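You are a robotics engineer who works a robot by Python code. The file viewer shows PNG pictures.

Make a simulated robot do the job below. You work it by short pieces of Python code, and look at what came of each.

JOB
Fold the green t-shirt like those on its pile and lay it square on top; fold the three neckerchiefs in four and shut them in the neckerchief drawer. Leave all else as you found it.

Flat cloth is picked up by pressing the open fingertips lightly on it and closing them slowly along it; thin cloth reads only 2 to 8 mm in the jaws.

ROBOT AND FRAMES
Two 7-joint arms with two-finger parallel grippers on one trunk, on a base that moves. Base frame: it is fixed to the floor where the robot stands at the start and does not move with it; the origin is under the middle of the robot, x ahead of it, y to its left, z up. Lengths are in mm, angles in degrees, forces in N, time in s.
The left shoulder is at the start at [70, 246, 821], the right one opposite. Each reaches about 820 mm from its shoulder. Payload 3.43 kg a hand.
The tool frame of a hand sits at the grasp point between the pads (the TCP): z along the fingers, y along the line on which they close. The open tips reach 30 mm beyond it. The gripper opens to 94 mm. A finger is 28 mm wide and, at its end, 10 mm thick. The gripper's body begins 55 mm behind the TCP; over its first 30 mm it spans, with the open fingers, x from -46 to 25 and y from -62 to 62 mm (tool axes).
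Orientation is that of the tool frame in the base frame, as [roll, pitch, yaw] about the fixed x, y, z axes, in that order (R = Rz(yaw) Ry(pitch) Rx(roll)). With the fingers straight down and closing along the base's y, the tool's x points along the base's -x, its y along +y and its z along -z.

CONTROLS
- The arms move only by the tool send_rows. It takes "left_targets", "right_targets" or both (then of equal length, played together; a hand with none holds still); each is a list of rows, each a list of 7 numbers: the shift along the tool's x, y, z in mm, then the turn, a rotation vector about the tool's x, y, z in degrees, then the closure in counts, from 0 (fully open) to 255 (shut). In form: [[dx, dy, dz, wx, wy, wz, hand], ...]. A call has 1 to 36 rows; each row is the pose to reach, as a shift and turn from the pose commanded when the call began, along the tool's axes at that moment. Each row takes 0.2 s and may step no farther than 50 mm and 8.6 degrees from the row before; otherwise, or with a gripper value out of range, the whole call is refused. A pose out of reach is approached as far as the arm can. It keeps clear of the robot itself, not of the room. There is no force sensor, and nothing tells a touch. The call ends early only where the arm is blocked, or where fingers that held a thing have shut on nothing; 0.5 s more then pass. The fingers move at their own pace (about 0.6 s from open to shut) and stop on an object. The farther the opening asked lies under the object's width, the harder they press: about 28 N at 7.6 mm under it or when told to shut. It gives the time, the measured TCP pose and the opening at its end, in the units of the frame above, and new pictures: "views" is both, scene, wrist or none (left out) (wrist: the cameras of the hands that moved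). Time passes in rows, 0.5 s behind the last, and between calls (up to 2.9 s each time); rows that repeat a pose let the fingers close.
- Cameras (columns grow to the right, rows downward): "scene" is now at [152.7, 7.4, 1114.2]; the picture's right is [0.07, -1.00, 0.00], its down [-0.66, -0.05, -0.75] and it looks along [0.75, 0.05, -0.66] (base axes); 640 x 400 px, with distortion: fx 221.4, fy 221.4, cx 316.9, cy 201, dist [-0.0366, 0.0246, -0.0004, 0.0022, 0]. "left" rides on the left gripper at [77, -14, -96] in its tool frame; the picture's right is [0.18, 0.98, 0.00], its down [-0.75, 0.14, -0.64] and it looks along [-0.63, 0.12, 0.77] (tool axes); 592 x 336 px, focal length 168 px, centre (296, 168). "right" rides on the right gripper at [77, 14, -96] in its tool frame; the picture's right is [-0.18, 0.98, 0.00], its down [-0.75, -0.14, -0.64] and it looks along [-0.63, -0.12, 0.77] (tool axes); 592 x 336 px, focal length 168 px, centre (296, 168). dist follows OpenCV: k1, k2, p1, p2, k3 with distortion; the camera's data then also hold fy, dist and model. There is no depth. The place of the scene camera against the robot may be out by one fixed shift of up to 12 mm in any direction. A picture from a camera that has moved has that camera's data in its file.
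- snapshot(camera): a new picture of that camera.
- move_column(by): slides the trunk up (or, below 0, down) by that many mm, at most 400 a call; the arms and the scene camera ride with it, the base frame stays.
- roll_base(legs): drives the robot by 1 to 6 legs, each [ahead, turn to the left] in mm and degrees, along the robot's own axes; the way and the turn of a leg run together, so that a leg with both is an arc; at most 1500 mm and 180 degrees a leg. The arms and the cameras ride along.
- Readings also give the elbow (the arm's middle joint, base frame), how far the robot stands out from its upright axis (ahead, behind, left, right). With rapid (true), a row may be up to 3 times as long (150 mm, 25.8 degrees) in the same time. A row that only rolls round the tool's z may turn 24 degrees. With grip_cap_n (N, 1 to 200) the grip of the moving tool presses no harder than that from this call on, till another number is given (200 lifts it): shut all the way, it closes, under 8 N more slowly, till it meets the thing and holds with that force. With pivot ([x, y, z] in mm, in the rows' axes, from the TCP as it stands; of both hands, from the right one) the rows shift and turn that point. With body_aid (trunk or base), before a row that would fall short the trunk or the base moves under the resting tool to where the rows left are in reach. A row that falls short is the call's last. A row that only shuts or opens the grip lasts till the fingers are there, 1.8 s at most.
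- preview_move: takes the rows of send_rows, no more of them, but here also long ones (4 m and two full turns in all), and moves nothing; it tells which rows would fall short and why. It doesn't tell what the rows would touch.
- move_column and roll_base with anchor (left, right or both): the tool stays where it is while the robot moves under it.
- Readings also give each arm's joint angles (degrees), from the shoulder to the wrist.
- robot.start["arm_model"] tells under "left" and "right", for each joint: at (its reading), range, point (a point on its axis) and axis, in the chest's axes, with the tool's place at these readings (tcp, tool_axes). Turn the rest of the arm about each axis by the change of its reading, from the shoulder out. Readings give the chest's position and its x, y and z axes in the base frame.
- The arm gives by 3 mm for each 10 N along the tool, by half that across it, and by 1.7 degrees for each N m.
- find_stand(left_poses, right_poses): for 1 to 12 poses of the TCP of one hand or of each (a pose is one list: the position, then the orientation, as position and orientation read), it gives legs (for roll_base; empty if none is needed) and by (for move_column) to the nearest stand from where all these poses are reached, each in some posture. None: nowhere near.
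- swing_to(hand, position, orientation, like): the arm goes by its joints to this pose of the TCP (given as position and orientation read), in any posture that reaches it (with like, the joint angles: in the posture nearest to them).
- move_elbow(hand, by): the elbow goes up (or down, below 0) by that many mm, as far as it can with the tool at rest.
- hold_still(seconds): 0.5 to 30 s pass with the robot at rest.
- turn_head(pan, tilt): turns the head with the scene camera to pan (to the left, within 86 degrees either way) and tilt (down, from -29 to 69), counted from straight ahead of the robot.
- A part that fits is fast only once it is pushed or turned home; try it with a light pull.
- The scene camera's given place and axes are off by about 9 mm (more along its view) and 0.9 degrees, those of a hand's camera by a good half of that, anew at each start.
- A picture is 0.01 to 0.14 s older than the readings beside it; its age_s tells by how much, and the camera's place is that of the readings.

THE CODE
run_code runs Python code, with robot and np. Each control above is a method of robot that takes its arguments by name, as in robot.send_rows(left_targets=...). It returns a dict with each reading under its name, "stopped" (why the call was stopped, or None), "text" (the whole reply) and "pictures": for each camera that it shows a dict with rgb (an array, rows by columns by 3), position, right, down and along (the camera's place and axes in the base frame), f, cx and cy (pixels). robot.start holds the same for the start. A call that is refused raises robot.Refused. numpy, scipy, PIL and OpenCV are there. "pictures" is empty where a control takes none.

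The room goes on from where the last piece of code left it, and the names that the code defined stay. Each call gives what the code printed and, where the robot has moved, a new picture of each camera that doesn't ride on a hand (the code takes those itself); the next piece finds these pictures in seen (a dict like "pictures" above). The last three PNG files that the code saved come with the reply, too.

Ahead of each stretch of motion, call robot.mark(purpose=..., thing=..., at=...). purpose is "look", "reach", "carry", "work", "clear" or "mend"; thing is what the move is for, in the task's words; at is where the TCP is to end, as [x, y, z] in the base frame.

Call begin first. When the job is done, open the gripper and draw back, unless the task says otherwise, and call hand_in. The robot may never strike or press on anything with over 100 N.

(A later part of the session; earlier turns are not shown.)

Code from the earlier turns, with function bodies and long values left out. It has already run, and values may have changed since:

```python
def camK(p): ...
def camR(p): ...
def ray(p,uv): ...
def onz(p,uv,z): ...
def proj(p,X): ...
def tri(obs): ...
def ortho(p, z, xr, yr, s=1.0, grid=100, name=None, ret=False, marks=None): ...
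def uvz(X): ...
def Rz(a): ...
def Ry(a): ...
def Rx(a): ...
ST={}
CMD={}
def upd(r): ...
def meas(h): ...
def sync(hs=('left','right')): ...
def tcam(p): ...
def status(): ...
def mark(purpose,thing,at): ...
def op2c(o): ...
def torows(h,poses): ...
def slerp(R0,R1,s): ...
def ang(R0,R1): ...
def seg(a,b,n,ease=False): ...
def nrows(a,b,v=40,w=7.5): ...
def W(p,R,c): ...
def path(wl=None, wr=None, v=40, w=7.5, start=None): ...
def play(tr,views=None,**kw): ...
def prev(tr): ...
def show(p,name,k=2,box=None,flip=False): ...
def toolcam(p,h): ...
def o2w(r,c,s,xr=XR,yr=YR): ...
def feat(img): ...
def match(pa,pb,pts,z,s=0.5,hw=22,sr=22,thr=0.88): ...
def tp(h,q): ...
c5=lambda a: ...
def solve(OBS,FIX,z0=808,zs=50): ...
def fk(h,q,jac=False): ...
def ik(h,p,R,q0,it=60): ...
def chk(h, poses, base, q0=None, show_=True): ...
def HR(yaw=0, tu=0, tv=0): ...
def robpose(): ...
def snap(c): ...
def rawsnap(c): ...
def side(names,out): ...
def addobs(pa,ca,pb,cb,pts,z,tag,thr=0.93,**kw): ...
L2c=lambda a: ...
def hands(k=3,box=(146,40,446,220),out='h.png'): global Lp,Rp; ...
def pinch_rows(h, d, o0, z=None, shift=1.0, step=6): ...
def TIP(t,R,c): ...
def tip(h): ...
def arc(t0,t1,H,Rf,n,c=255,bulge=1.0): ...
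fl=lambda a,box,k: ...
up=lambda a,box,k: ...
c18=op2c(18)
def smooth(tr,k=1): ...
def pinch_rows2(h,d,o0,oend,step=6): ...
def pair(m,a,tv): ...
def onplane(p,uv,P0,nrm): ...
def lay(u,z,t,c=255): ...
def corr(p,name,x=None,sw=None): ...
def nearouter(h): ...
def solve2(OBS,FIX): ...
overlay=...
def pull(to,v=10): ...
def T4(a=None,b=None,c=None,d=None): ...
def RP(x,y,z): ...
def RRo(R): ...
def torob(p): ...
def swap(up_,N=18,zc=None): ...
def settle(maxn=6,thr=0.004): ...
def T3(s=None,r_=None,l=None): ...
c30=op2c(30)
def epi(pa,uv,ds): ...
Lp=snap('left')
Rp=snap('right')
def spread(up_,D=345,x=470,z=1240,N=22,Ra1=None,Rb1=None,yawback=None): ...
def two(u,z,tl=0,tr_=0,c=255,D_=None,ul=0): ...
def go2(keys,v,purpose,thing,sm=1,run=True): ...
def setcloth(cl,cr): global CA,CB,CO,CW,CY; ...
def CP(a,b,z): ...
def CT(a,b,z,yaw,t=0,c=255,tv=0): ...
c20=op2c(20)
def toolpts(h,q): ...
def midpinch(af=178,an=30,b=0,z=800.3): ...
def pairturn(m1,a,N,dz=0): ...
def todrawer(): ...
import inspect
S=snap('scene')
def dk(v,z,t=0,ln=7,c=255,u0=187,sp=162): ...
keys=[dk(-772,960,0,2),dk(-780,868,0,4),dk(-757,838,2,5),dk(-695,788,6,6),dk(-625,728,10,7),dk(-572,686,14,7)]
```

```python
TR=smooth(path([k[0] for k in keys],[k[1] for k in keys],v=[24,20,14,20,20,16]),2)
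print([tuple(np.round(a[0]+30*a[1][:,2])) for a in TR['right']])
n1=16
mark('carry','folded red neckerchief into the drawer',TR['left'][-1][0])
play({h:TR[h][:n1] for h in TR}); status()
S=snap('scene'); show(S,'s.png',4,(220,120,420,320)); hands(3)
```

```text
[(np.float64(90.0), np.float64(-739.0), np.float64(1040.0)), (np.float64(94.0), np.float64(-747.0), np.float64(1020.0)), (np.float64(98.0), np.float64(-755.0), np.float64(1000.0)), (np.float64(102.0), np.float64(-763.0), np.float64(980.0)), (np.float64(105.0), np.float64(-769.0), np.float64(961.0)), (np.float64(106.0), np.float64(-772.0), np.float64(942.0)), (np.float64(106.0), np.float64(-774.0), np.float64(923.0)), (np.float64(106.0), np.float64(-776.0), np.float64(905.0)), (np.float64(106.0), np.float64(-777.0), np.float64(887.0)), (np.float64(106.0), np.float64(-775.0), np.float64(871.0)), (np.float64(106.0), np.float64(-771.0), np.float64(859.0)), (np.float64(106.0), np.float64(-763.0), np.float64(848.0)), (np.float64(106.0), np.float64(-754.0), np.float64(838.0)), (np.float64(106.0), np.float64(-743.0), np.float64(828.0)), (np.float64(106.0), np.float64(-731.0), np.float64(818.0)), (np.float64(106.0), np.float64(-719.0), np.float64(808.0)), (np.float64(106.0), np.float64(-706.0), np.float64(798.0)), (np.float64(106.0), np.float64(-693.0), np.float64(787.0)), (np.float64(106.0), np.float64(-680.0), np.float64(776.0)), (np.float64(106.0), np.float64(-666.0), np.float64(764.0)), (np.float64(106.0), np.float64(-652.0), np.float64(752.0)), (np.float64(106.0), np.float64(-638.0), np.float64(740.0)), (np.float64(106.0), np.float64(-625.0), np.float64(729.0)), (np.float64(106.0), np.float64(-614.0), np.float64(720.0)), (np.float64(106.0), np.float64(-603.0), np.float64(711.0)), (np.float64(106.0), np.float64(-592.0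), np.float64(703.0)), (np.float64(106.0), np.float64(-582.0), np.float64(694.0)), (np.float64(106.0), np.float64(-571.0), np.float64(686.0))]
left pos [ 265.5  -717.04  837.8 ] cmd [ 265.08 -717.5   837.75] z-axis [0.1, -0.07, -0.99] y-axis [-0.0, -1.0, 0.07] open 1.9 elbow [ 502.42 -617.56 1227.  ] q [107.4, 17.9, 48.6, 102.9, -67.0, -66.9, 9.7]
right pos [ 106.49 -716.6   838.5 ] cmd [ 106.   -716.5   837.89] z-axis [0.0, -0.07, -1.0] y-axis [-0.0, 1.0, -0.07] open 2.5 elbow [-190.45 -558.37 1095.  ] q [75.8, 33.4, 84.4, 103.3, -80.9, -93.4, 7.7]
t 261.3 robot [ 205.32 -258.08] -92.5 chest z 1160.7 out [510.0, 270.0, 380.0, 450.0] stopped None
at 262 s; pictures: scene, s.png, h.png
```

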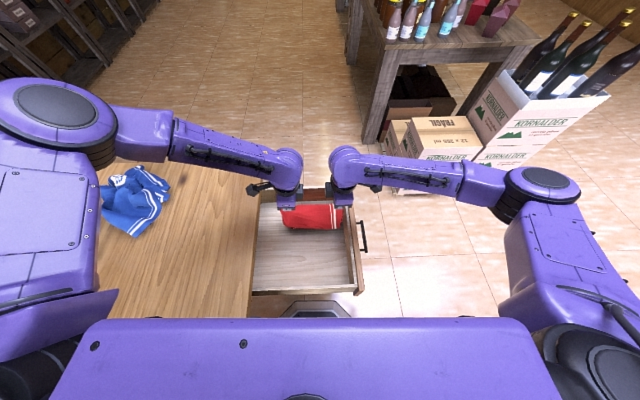

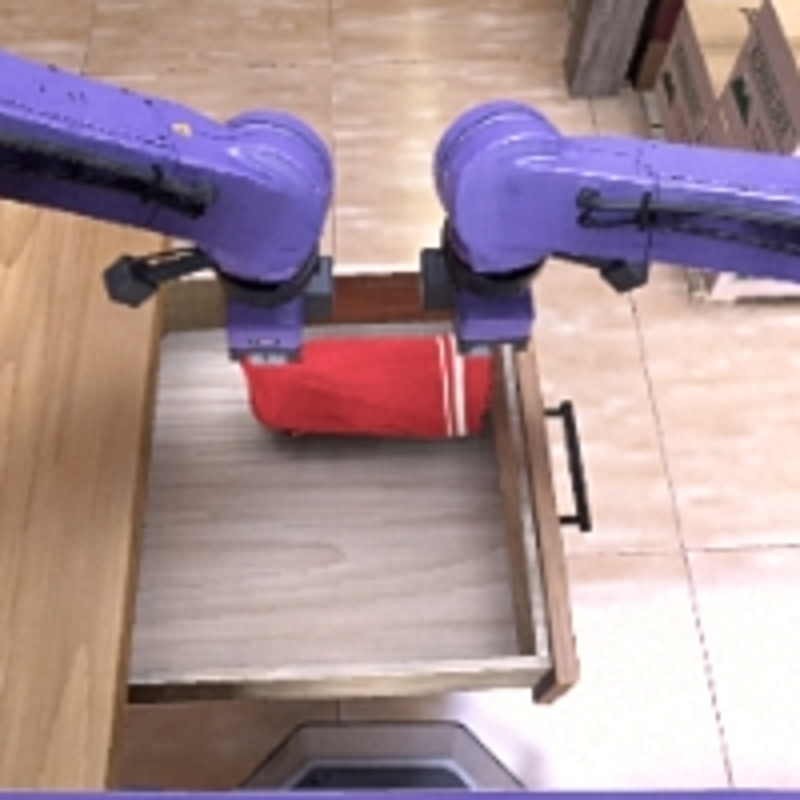

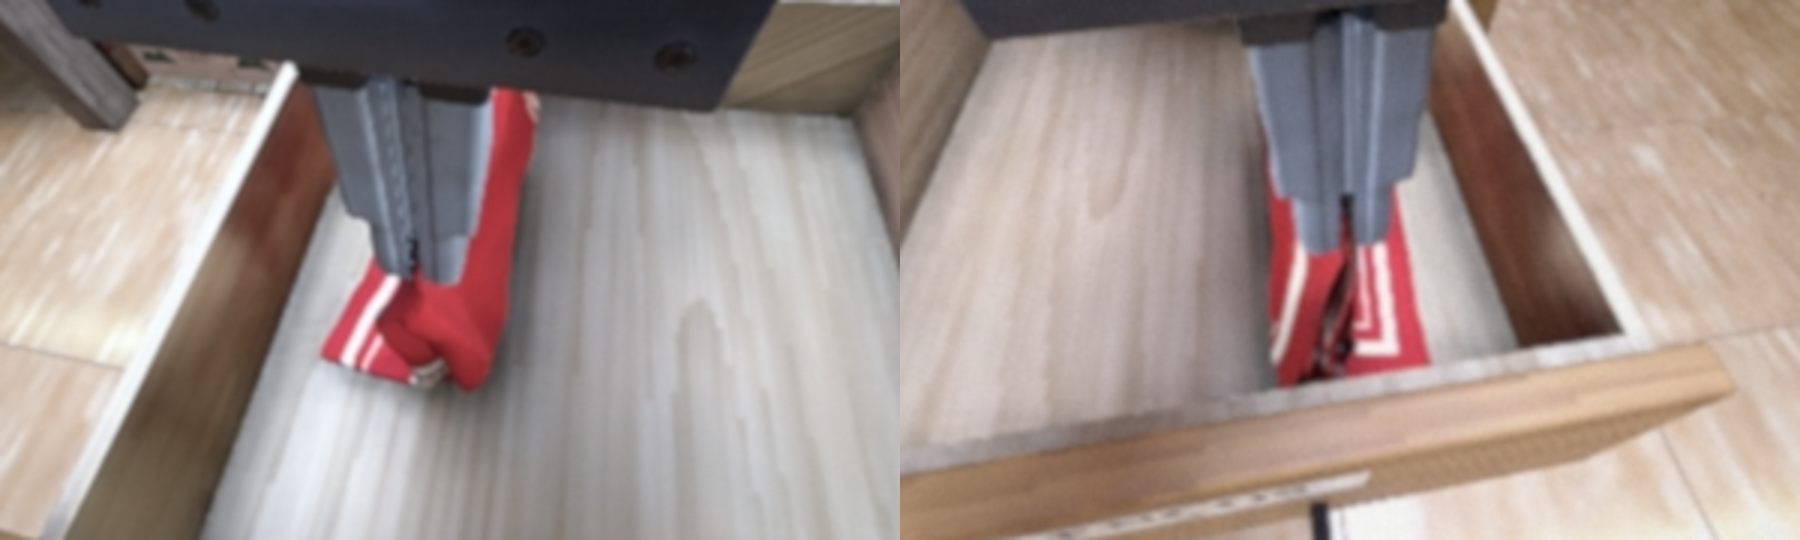

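```python
hands(8,(246,60,356,170))
ortho(Lp,667,(60,360),(-850,-620),3,name='o1.png',grid=50); ortho(S,667,(60,360),(-850,-620),3,name='o2.png',grid=50); side(['o1.png','o2.png'],'o.png')
```

```text
at 262 s; pictures: h.png, o.png
```

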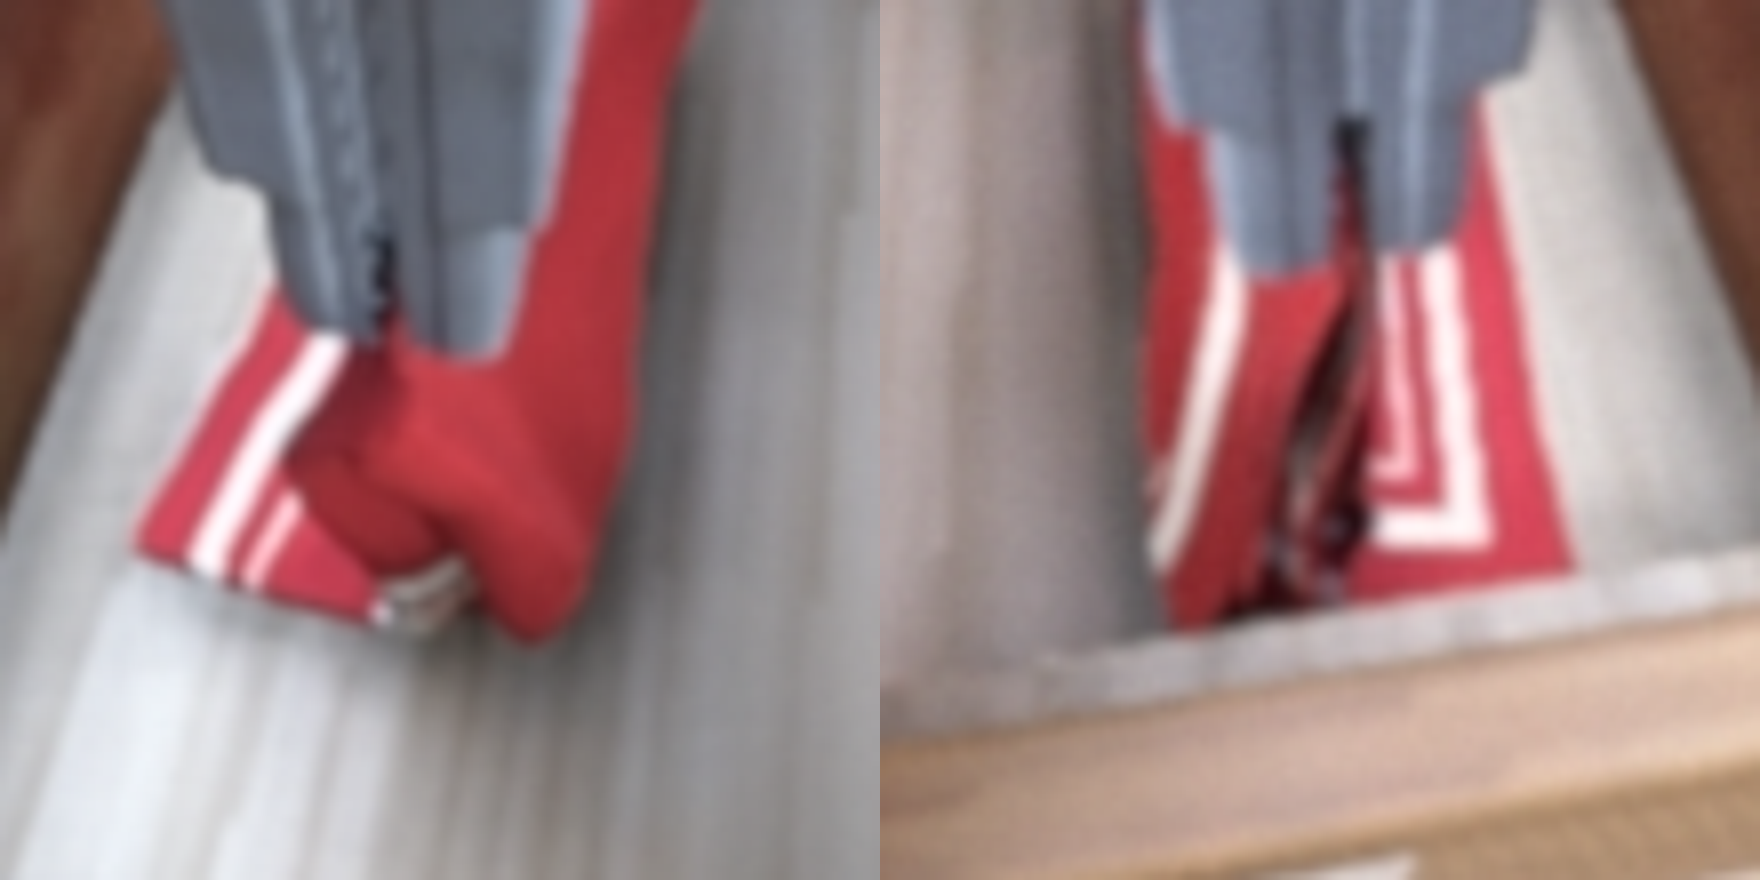

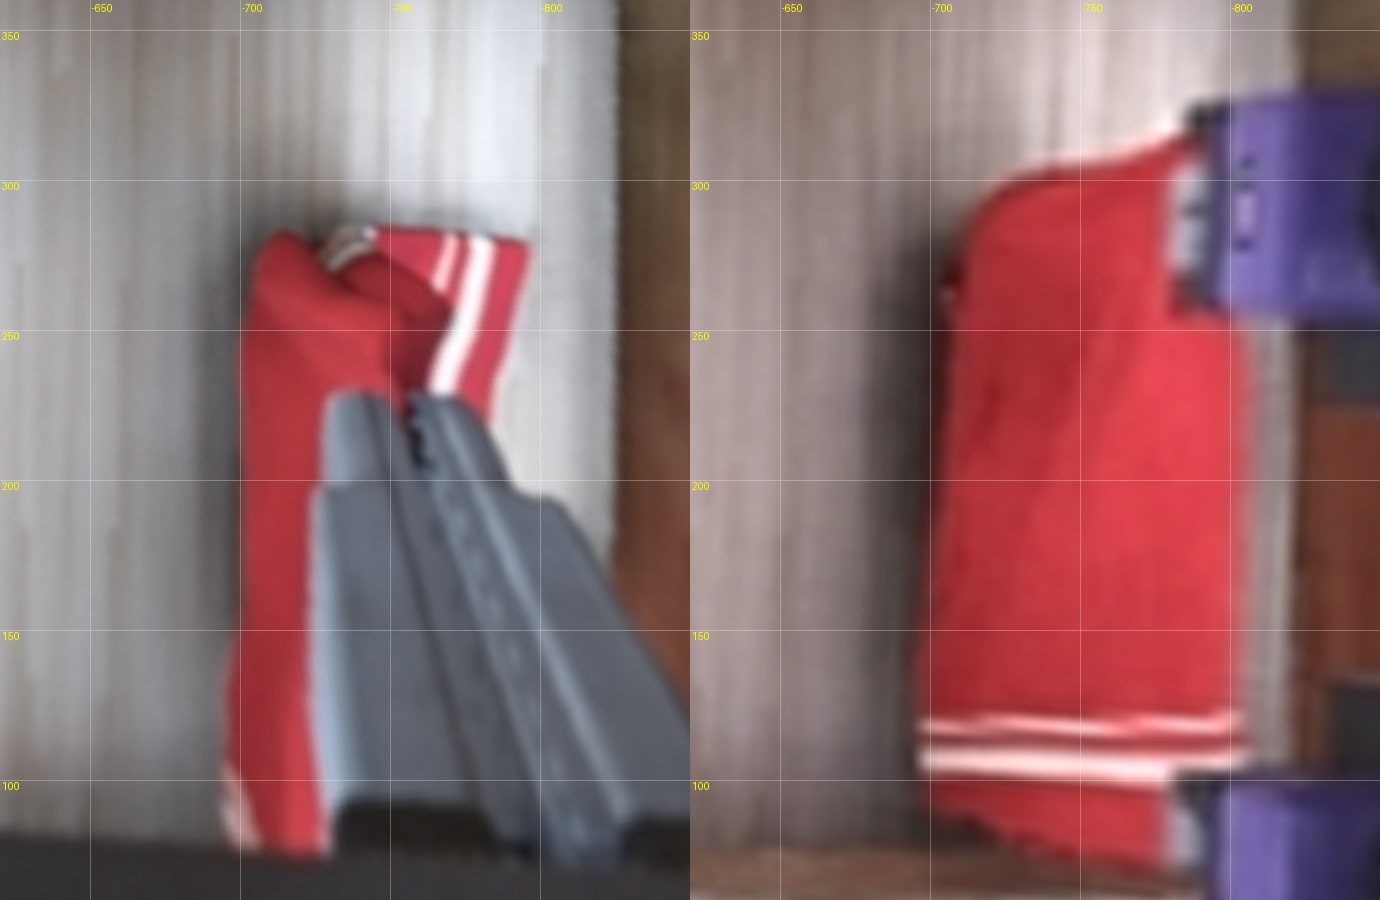

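```python
keys=[dk(-662,806,6,6),dk(-608,756,8,6),dk(-572,715,8,6),dk(-552,690,8,6)]
go2(keys,[16,18,18,12],'carry','folded red neckerchief into the drawer',1)
S=snap('scene'); show(S,'s.png',4,(220,140,420,340)); hands(3)
ortho(Lp,667,(60,360),(-850,-480),2,name='o1.png',grid=50); ortho(Rp,667,(60,360),(-850,-480),2,name='o2.png',grid=50); side(['o1.png','o2.png'],'o.png')
```

```text
16 every row is in reach
left pos [ 265.02 -547.37  719.9 ] cmd [ 264.89 -547.82  719.55] z-axis [0.1, -0.14, -0.98] y-axis [-0.01, -0.99, 0.14] open 1.9 elbow [ 442.61 -629.72 1156.  ] q [93.8, 5.3, 38.1, 118.7, -103.9, -62.9, 55.3]
right pos [ 106.23 -546.92  719.9 ] cmd [ 106.   -546.82  719.71] z-axis [0.0, -0.14, -0.99] y-axis [-0.0, 0.99, -0.14] open 2.5 elbow [-207.83 -518.1  1029.  ] q [60.5, 37.3, 68.3, 121.8, -115.9, -86.6, 31.1]
t 265.3 robot [ 205.32 -258.08] -92.5 chest z 1160.1 out [420.0, 270.0, 330.0, 470.0] stopped None
at 265 s; pictures: scene, s.png, h.png, o.png
```

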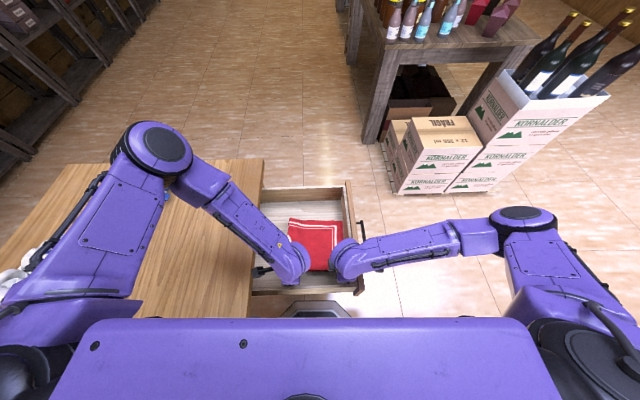

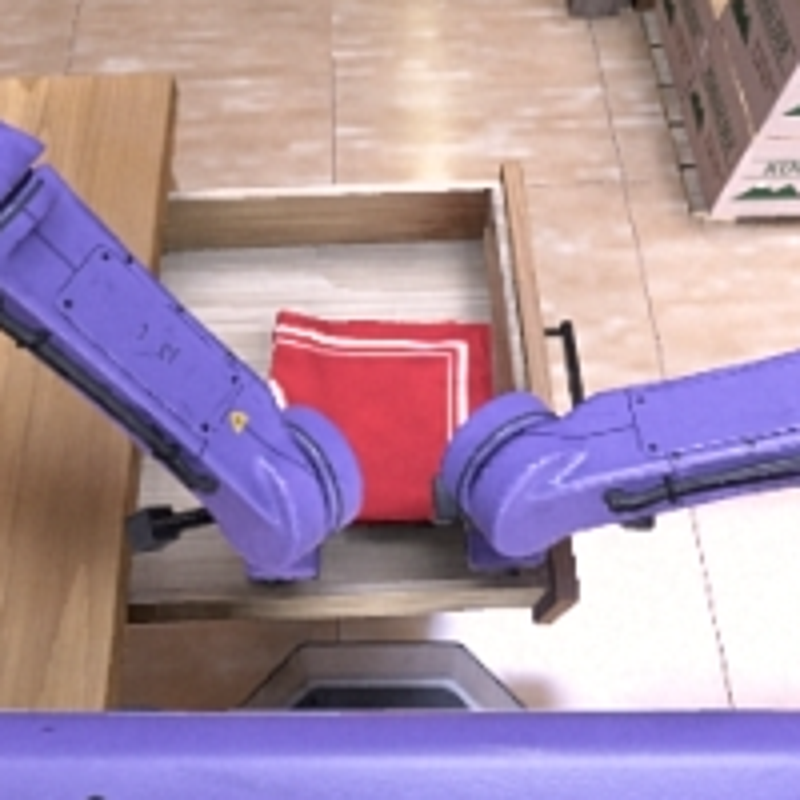

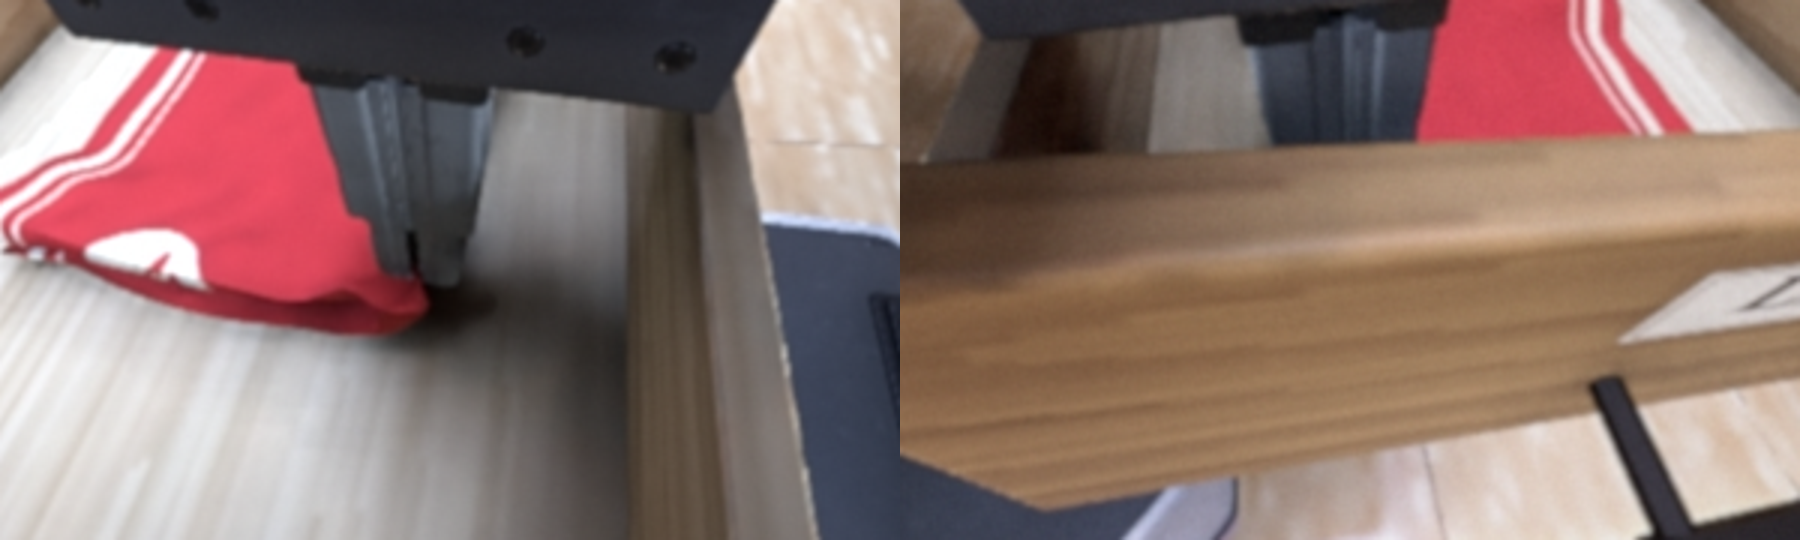

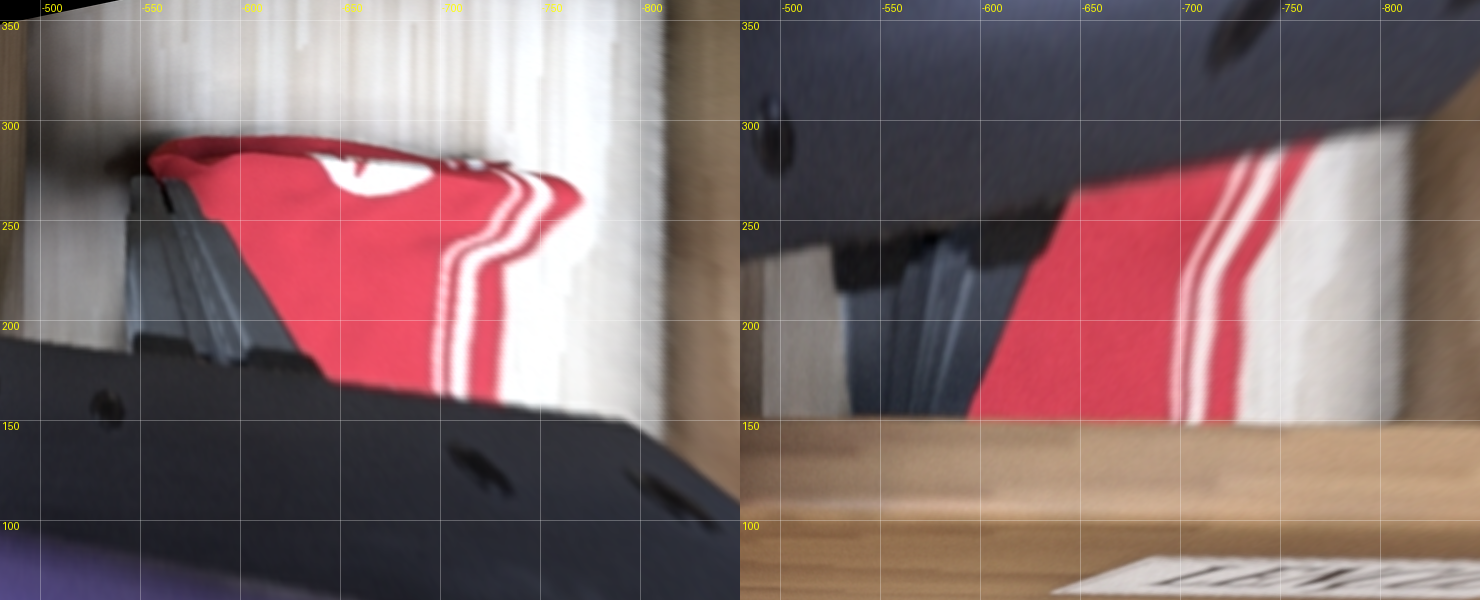

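```python
def release_rows(v,z,t=8,ln=6,u0=187,sp=162):
    keys=[dk(v+3,z,t,ln,c18,u0,sp),dk(v+8,z+1,t,ln,c20,u0,sp),dk(v+22,z+8,t-2,ln,c20,u0,sp),dk(v+22,z+60,2,ln,c20,u0,sp),dk(v-20,z+160,0,3,c30,u0,sp)]
    return keys,[-2,-1,-2,30,40]
keys,v=release_rows(-552,690)
keys.append((TIP(RP(400,170,980),RRo(HR(-70)),c30),TIP(RP(400,-170,980),RRo(HR(70)),c30))); v.append(40)
go2(keys,v,'clear','red neckerchief in the drawer',1)
S=snap('scene'); show(S,'s.png',4,(220,140,420,340))
ortho(S,670,(40,400),(-850,-480),2,name='o.png',grid=50)
```

```text
15 every row is in reach
left pos [ 358.35 -664.51 1010.4 ] cmd [ 357.71 -665.11 1010.  ] z-axis [-0.0, 0.01, -1.0] y-axis [0.3, -0.95, -0.01] open 29.9 elbow [ 638.11 -508.63 1300.  ] q [136.6, 47.5, 48.4, 125.5, -42.6, -83.8, 17.0]
right pos [  18.57 -650.45 1010.6 ] cmd [  18.04 -650.28 1010.  ] z-axis [0.0, -0.01, -1.0] y-axis [0.38, 0.92, -0.0] open 29.5 elbow [-276.61 -488.19 1188.  ] q [99.2, 56.2, 87.8, 125.3, -46.7, -111.2, 35.1]
t 268.9 robot [ 205.32 -258.08] -92.5 chest z 1159.8 out [460.0, 270.0, 520.0, 530.0] stopped None
at 269 s; pictures: scene, s.png, o.png
```

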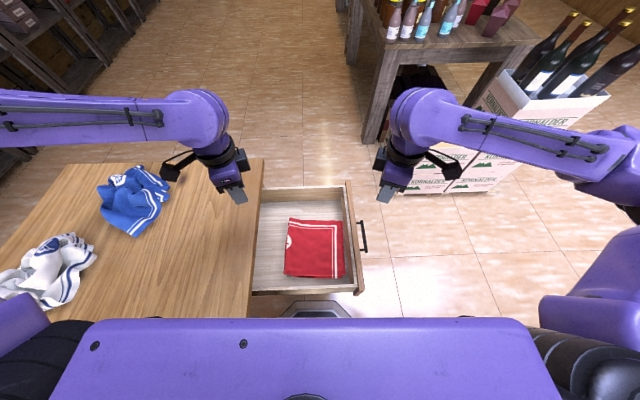

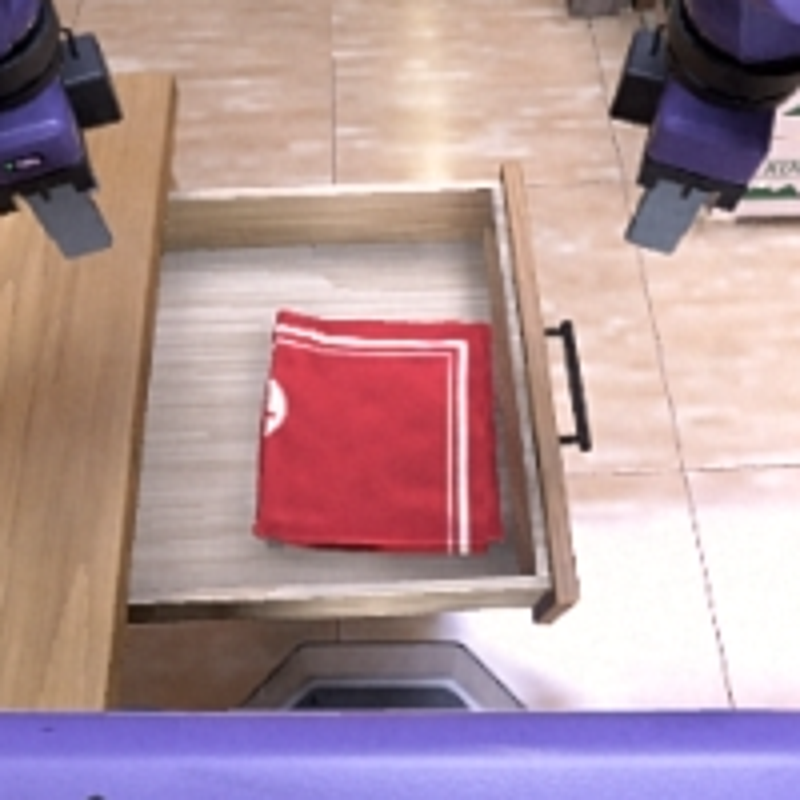

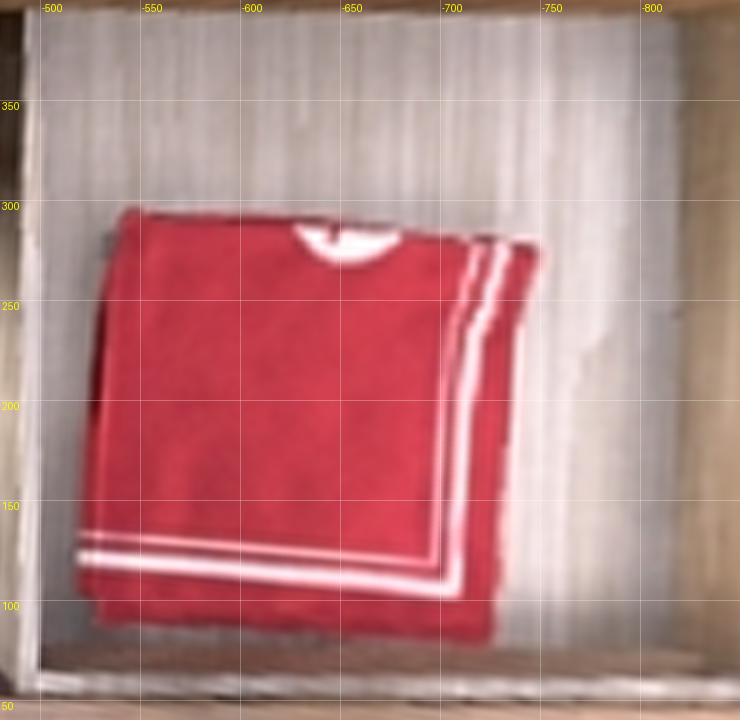

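```python
S_dr=S
show(S,'s.png',7,(0,150,200,330))
ortho(S,805,(560,1090),(-940,-330),2,name='o.png',grid=50)
```

```text
at 269 s; pictures: s.png, o.png
```

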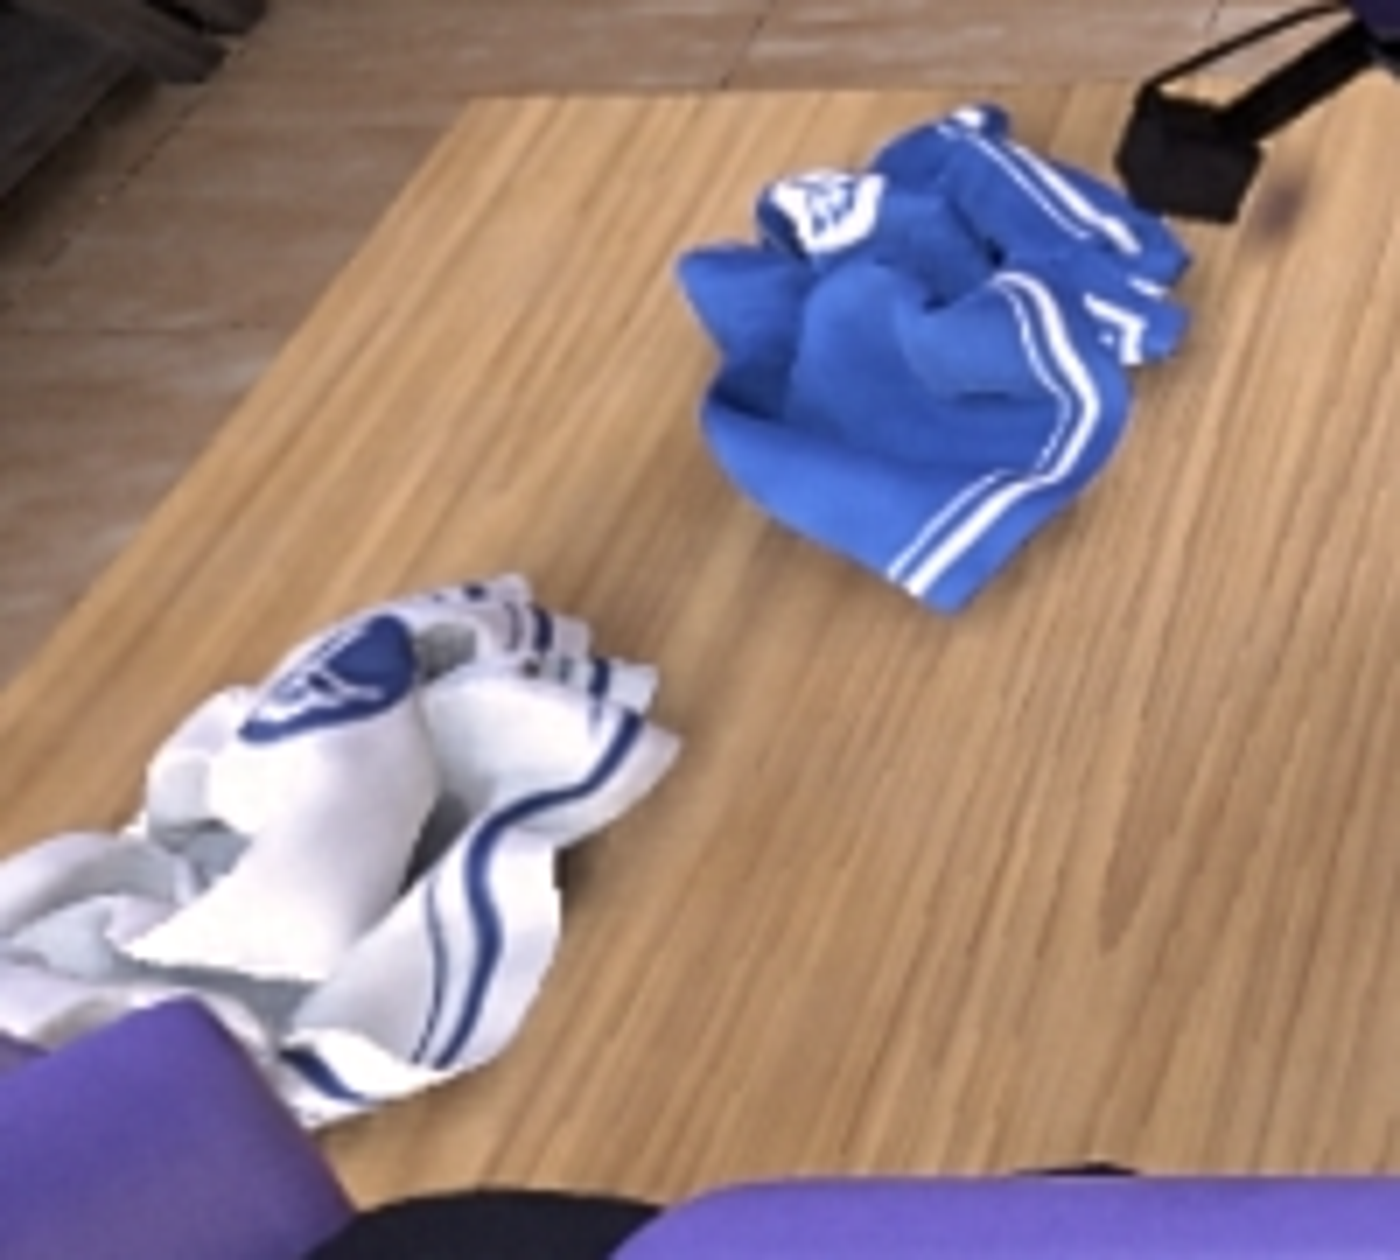

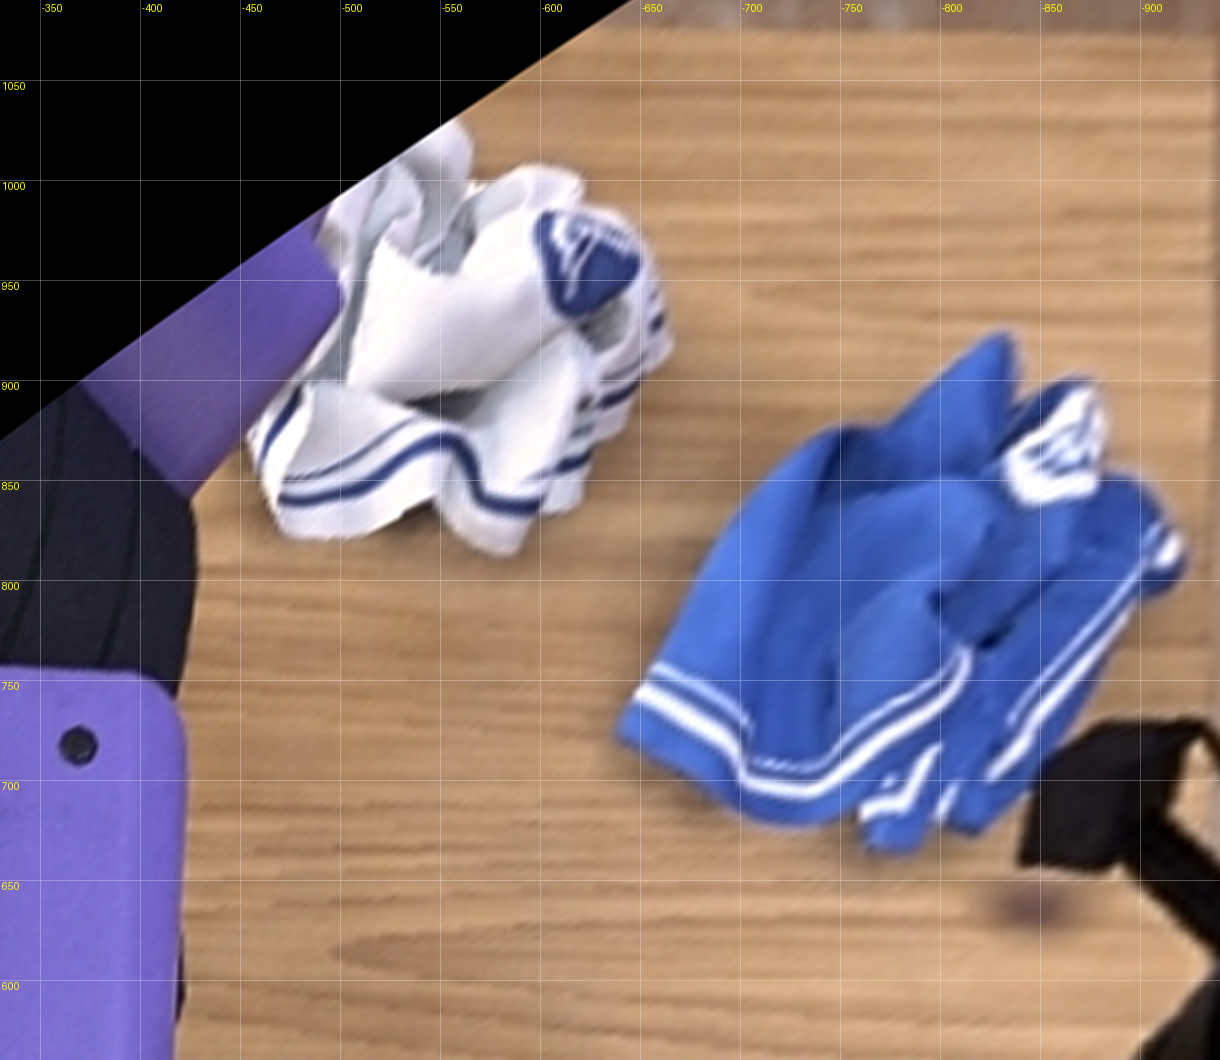

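```python
mark('reach','blue neckerchief',[600,-650,1010])
upd(robot.roll_base(legs=[[0,50]])); sync(); status()
S=snap('scene'); hands(2,(0,0,592,336))
ortho(S,805,(560,1090),(-940,-330),2,name='o.png',grid=50)
```

```text
left pos [ 617.57 -394.36 1010.3 ] cmd [ 617.57 -394.36 1010.3 ] z-axis [-0.0, -0.0, -1.0] y-axis [0.93, -0.36, 0.0] open 29.9 elbow [ 672.81  -77.73 1301.  ] q [136.8, 47.5, 48.2, 125.8, -43.0, -83.5, 17.4]
right pos [ 393.02 -649.48 1010.  ] cmd [ 393.02 -649.48 1010.  ] z-axis [0.01, -0.0, -1.0] y-axis [-0.48, 0.88, -0.0] open 29.5 elbow [  82.8  -777.61 1188.  ] q [99.2, 56.1, 87.7, 125.4, -46.8, -111.1, 35.2]
t 271.7 robot [ 204.61 -258.97] -41.5 chest z 1159.8 out [460.0, 270.0, 520.0, 540.0] stopped None
at 272 s; pictures: scene, o.png
```

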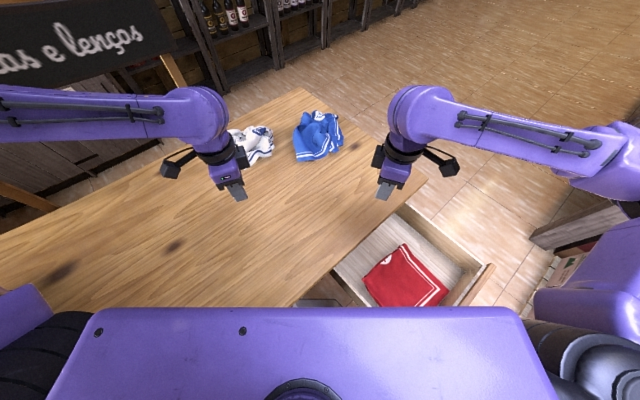

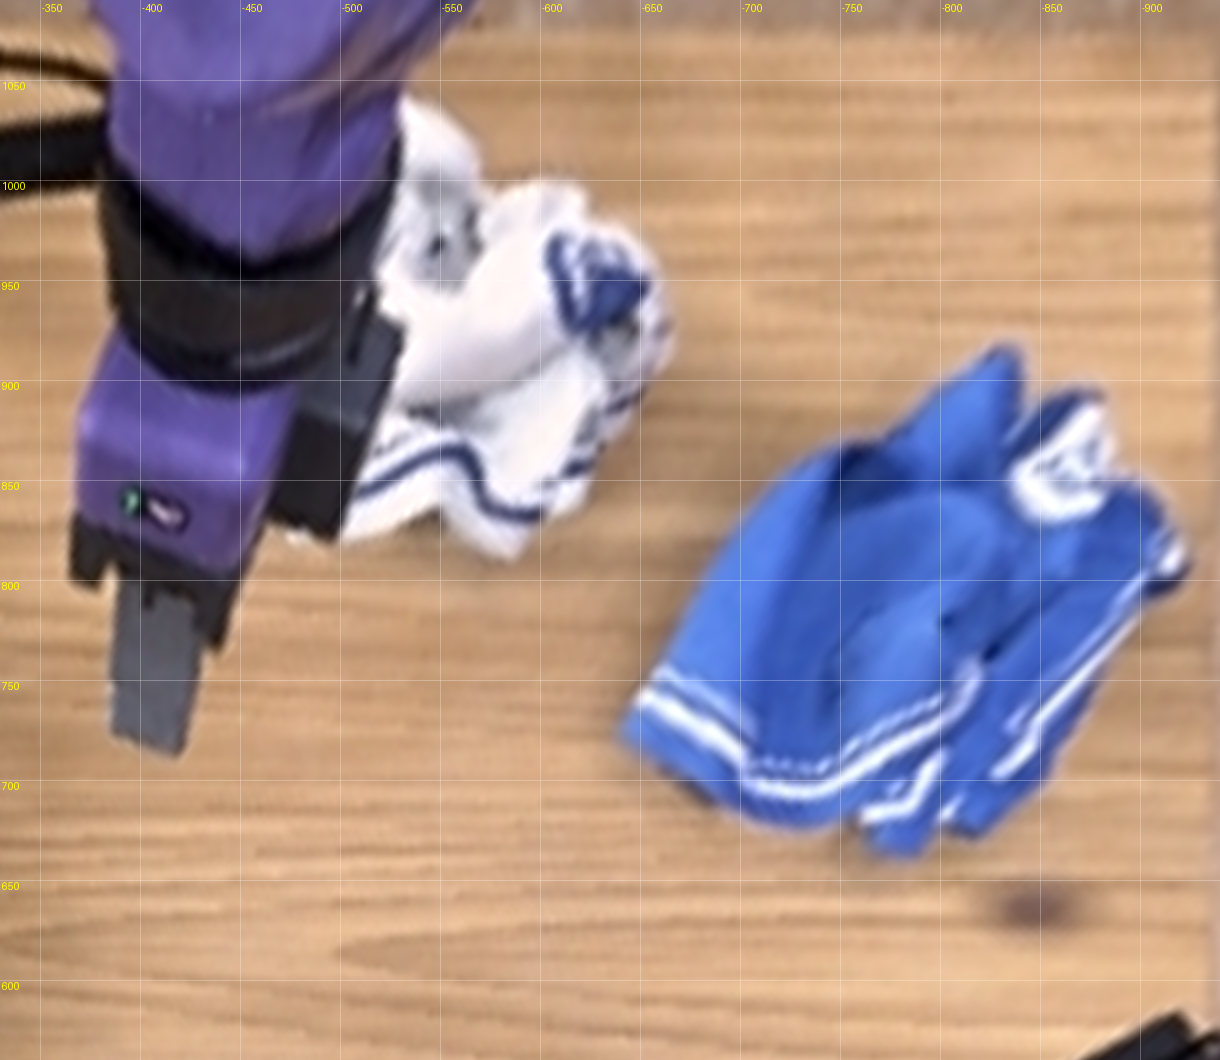

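```python
tr=smooth(path(None,[TIP([625,-770,885],HR(-5,8),c30)],v=35),1); print(len(tr['right']),prev(tr))
mark('reach','corner of the blue neckerchief',tr['right'][-1][0]); play(tr); status()
Rp=snap('right'); show(Rp,'r.png',3,(96,0,496,260),True)
ortho(Rp,806,(620,900),(-930,-610),3,name='o.png',grid=50)
```

```text
8 every row is in reach
left pos [ 617.69 -394.09 1010.4 ] cmd [ 617.57 -394.36 1010.3 ] z-axis [-0.0, -0.0, -1.0] y-axis [0.93, -0.36, 0.0] open 29.9 elbow [ 672.81  -77.73 1301.  ] q [136.9, 47.5, 48.2, 125.8, -43.0, -83.5, 17.4]
right pos [ 620.4  -770.05  914.7 ] cmd [ 620.82 -770.    914.71] z-axis [0.13, 0.0, -0.99] y-axis [0.09, 1.0, 0.02] open 29.5 elbow [ 263.54 -723.06 1134.  ] q [85.1, 18.2, 88.4, 56.6, -64.2, -92.1, 29.4]
t 274.0 robot [ 204.61 -258.97] -41.6 chest z 1159.5 out [690.0, 270.0, 520.0, 380.0] stopped None
at 274 s; pictures: scene, r.png, o.png
```

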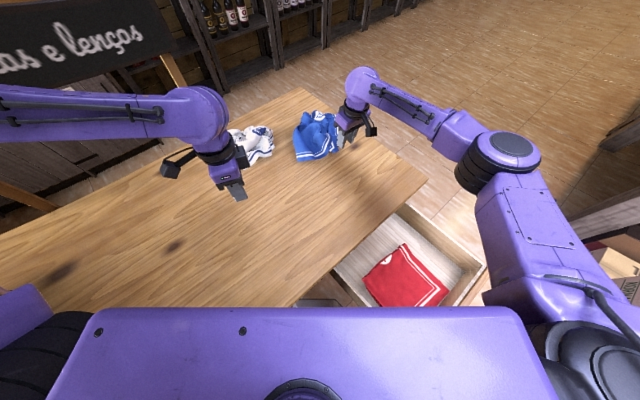

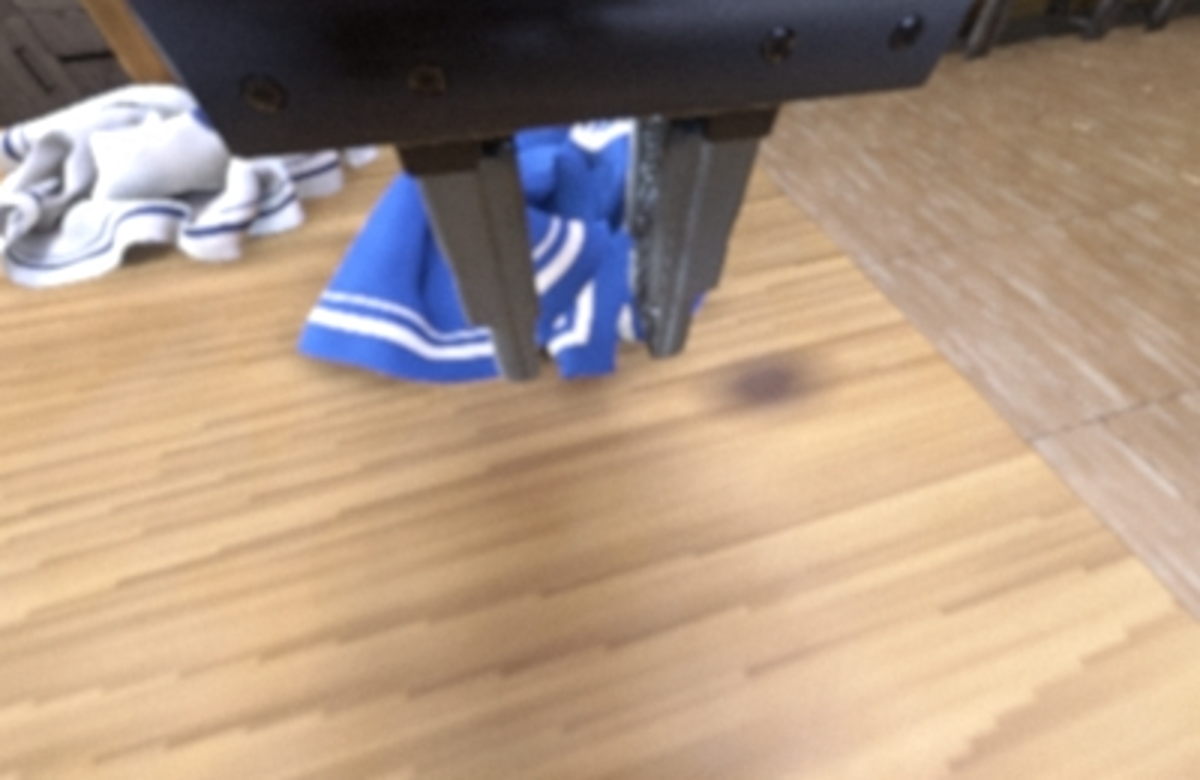

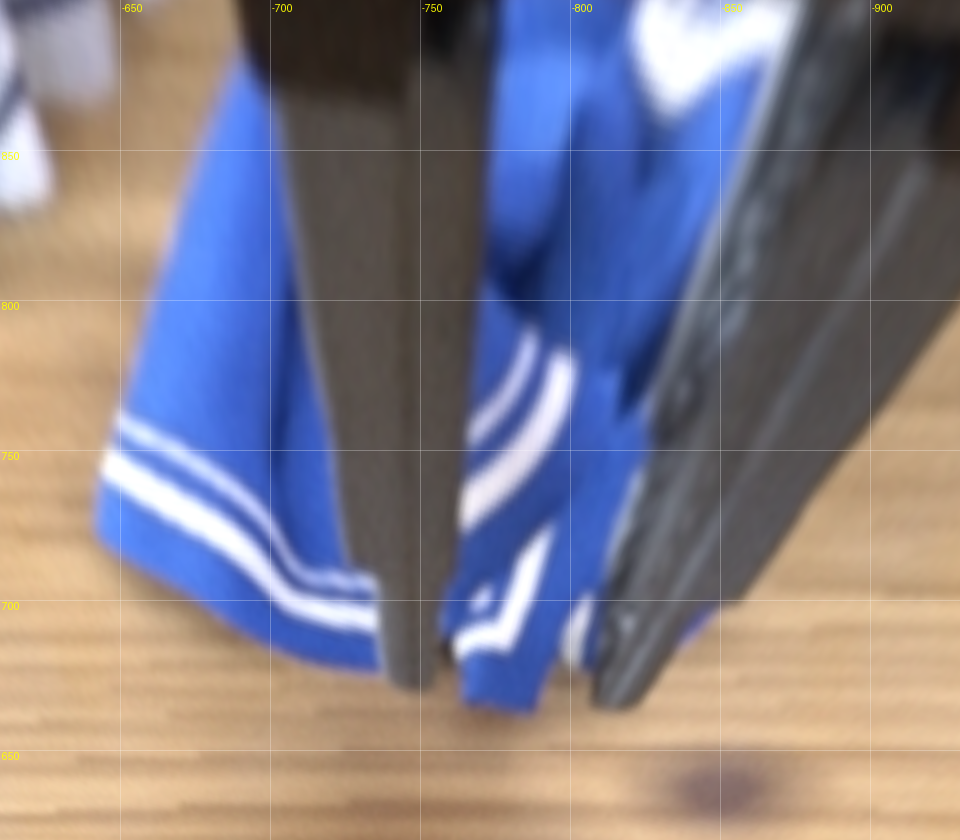

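```python
Rg=Rz(-10)@HR(90,4); dgr=Rz(-10)@np.array([1,0,0.]); g=np.array([672,-777,0.])
tr=smooth(path(None,[TIP(g+[-6,0,850],Rg,op2c(32))],v=30),1)
tr['right']+=path(None,[TIP(g+[0,0,814],Rg,op2c(32))],v=18,start={'right':tr['right'][-1]})['right']
print(len(tr['right']),prev(tr))
if 'every row' in prev(tr):
    mark('reach','corner of the blue neckerchief',g+[0,0,830]); play(tr); status()
    Rp=snap('right'); show(Rp,'r.png',5,(196,40,396,200),True)
    ortho(Rp,804,(630,750),(-840,-720),6,name='o.png',grid=20)
```

```text
15 right hand would fall short: row 12, 13, 14, 15 (row 12: the arm is stretched; short by 6.0 mm and 7.0 degrees; no clear posture reaches the last pose from here; it does with the base 100.0 mm ahead and 0.0 to the left; it does with the tool turned by [7.0, -29.0, 0.0] degrees about the base axes; with body_aid the robot looks for a place from which the rows are in reach)
at 274 s; pictures: scene
```

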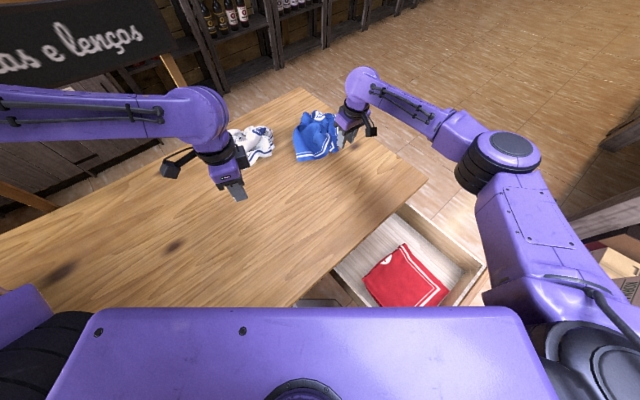

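```python
mark('reach','corner of the blue neckerchief',g+[0,0,830])
r=upd(robot.roll_base(legs=[[0,40]],anchor='right')); sync(); status()
tr=smooth(path(None,[TIP(g+[-6,0,850],Rg,op2c(32))],v=30),1)
tr['right']+=path(None,[TIP(g+[0,0,814],Rg,op2c(32))],v=18,start={'right':tr['right'][-1]})['right']
print(len(tr['right']),prev(tr))
Rp=snap('right'); ortho(Rp,806,(620,900),(-930,-610),3,name='o.png',grid=50)
```

```text
left pos [ 610.77 -101.02 1009.9 ] cmd [ 610.77 -101.02 1009.9 ] z-axis [-0.0, -0.0, -1.0] y-axis [0.95, 0.31, -0.0] open 29.9 elbow [ 451.84  176.46 1303.  ] q [137.3, 47.3, 47.5, 125.8, -42.8, -82.9, 17.0]
right pos [ 615.2  -774.23  914.5 ] cmd [ 615.2  -774.23  914.5 ] z-axis [0.14, 0.0, -0.99] y-axis [0.1, 1.0, 0.01] open 29.5 elbow [ 258.55 -797.22 1156.  ] q [89.3, 94.9, 81.5, 106.1, -68.3, -87.1, 40.5]
t 280.4 robot [ 205.4  -258.65] -2.5 chest z 1160.0 out [470.0, 270.0, 520.0, 600.0] stopped None
15 every row is in reach
at 280 s; pictures: scene, o.png
```

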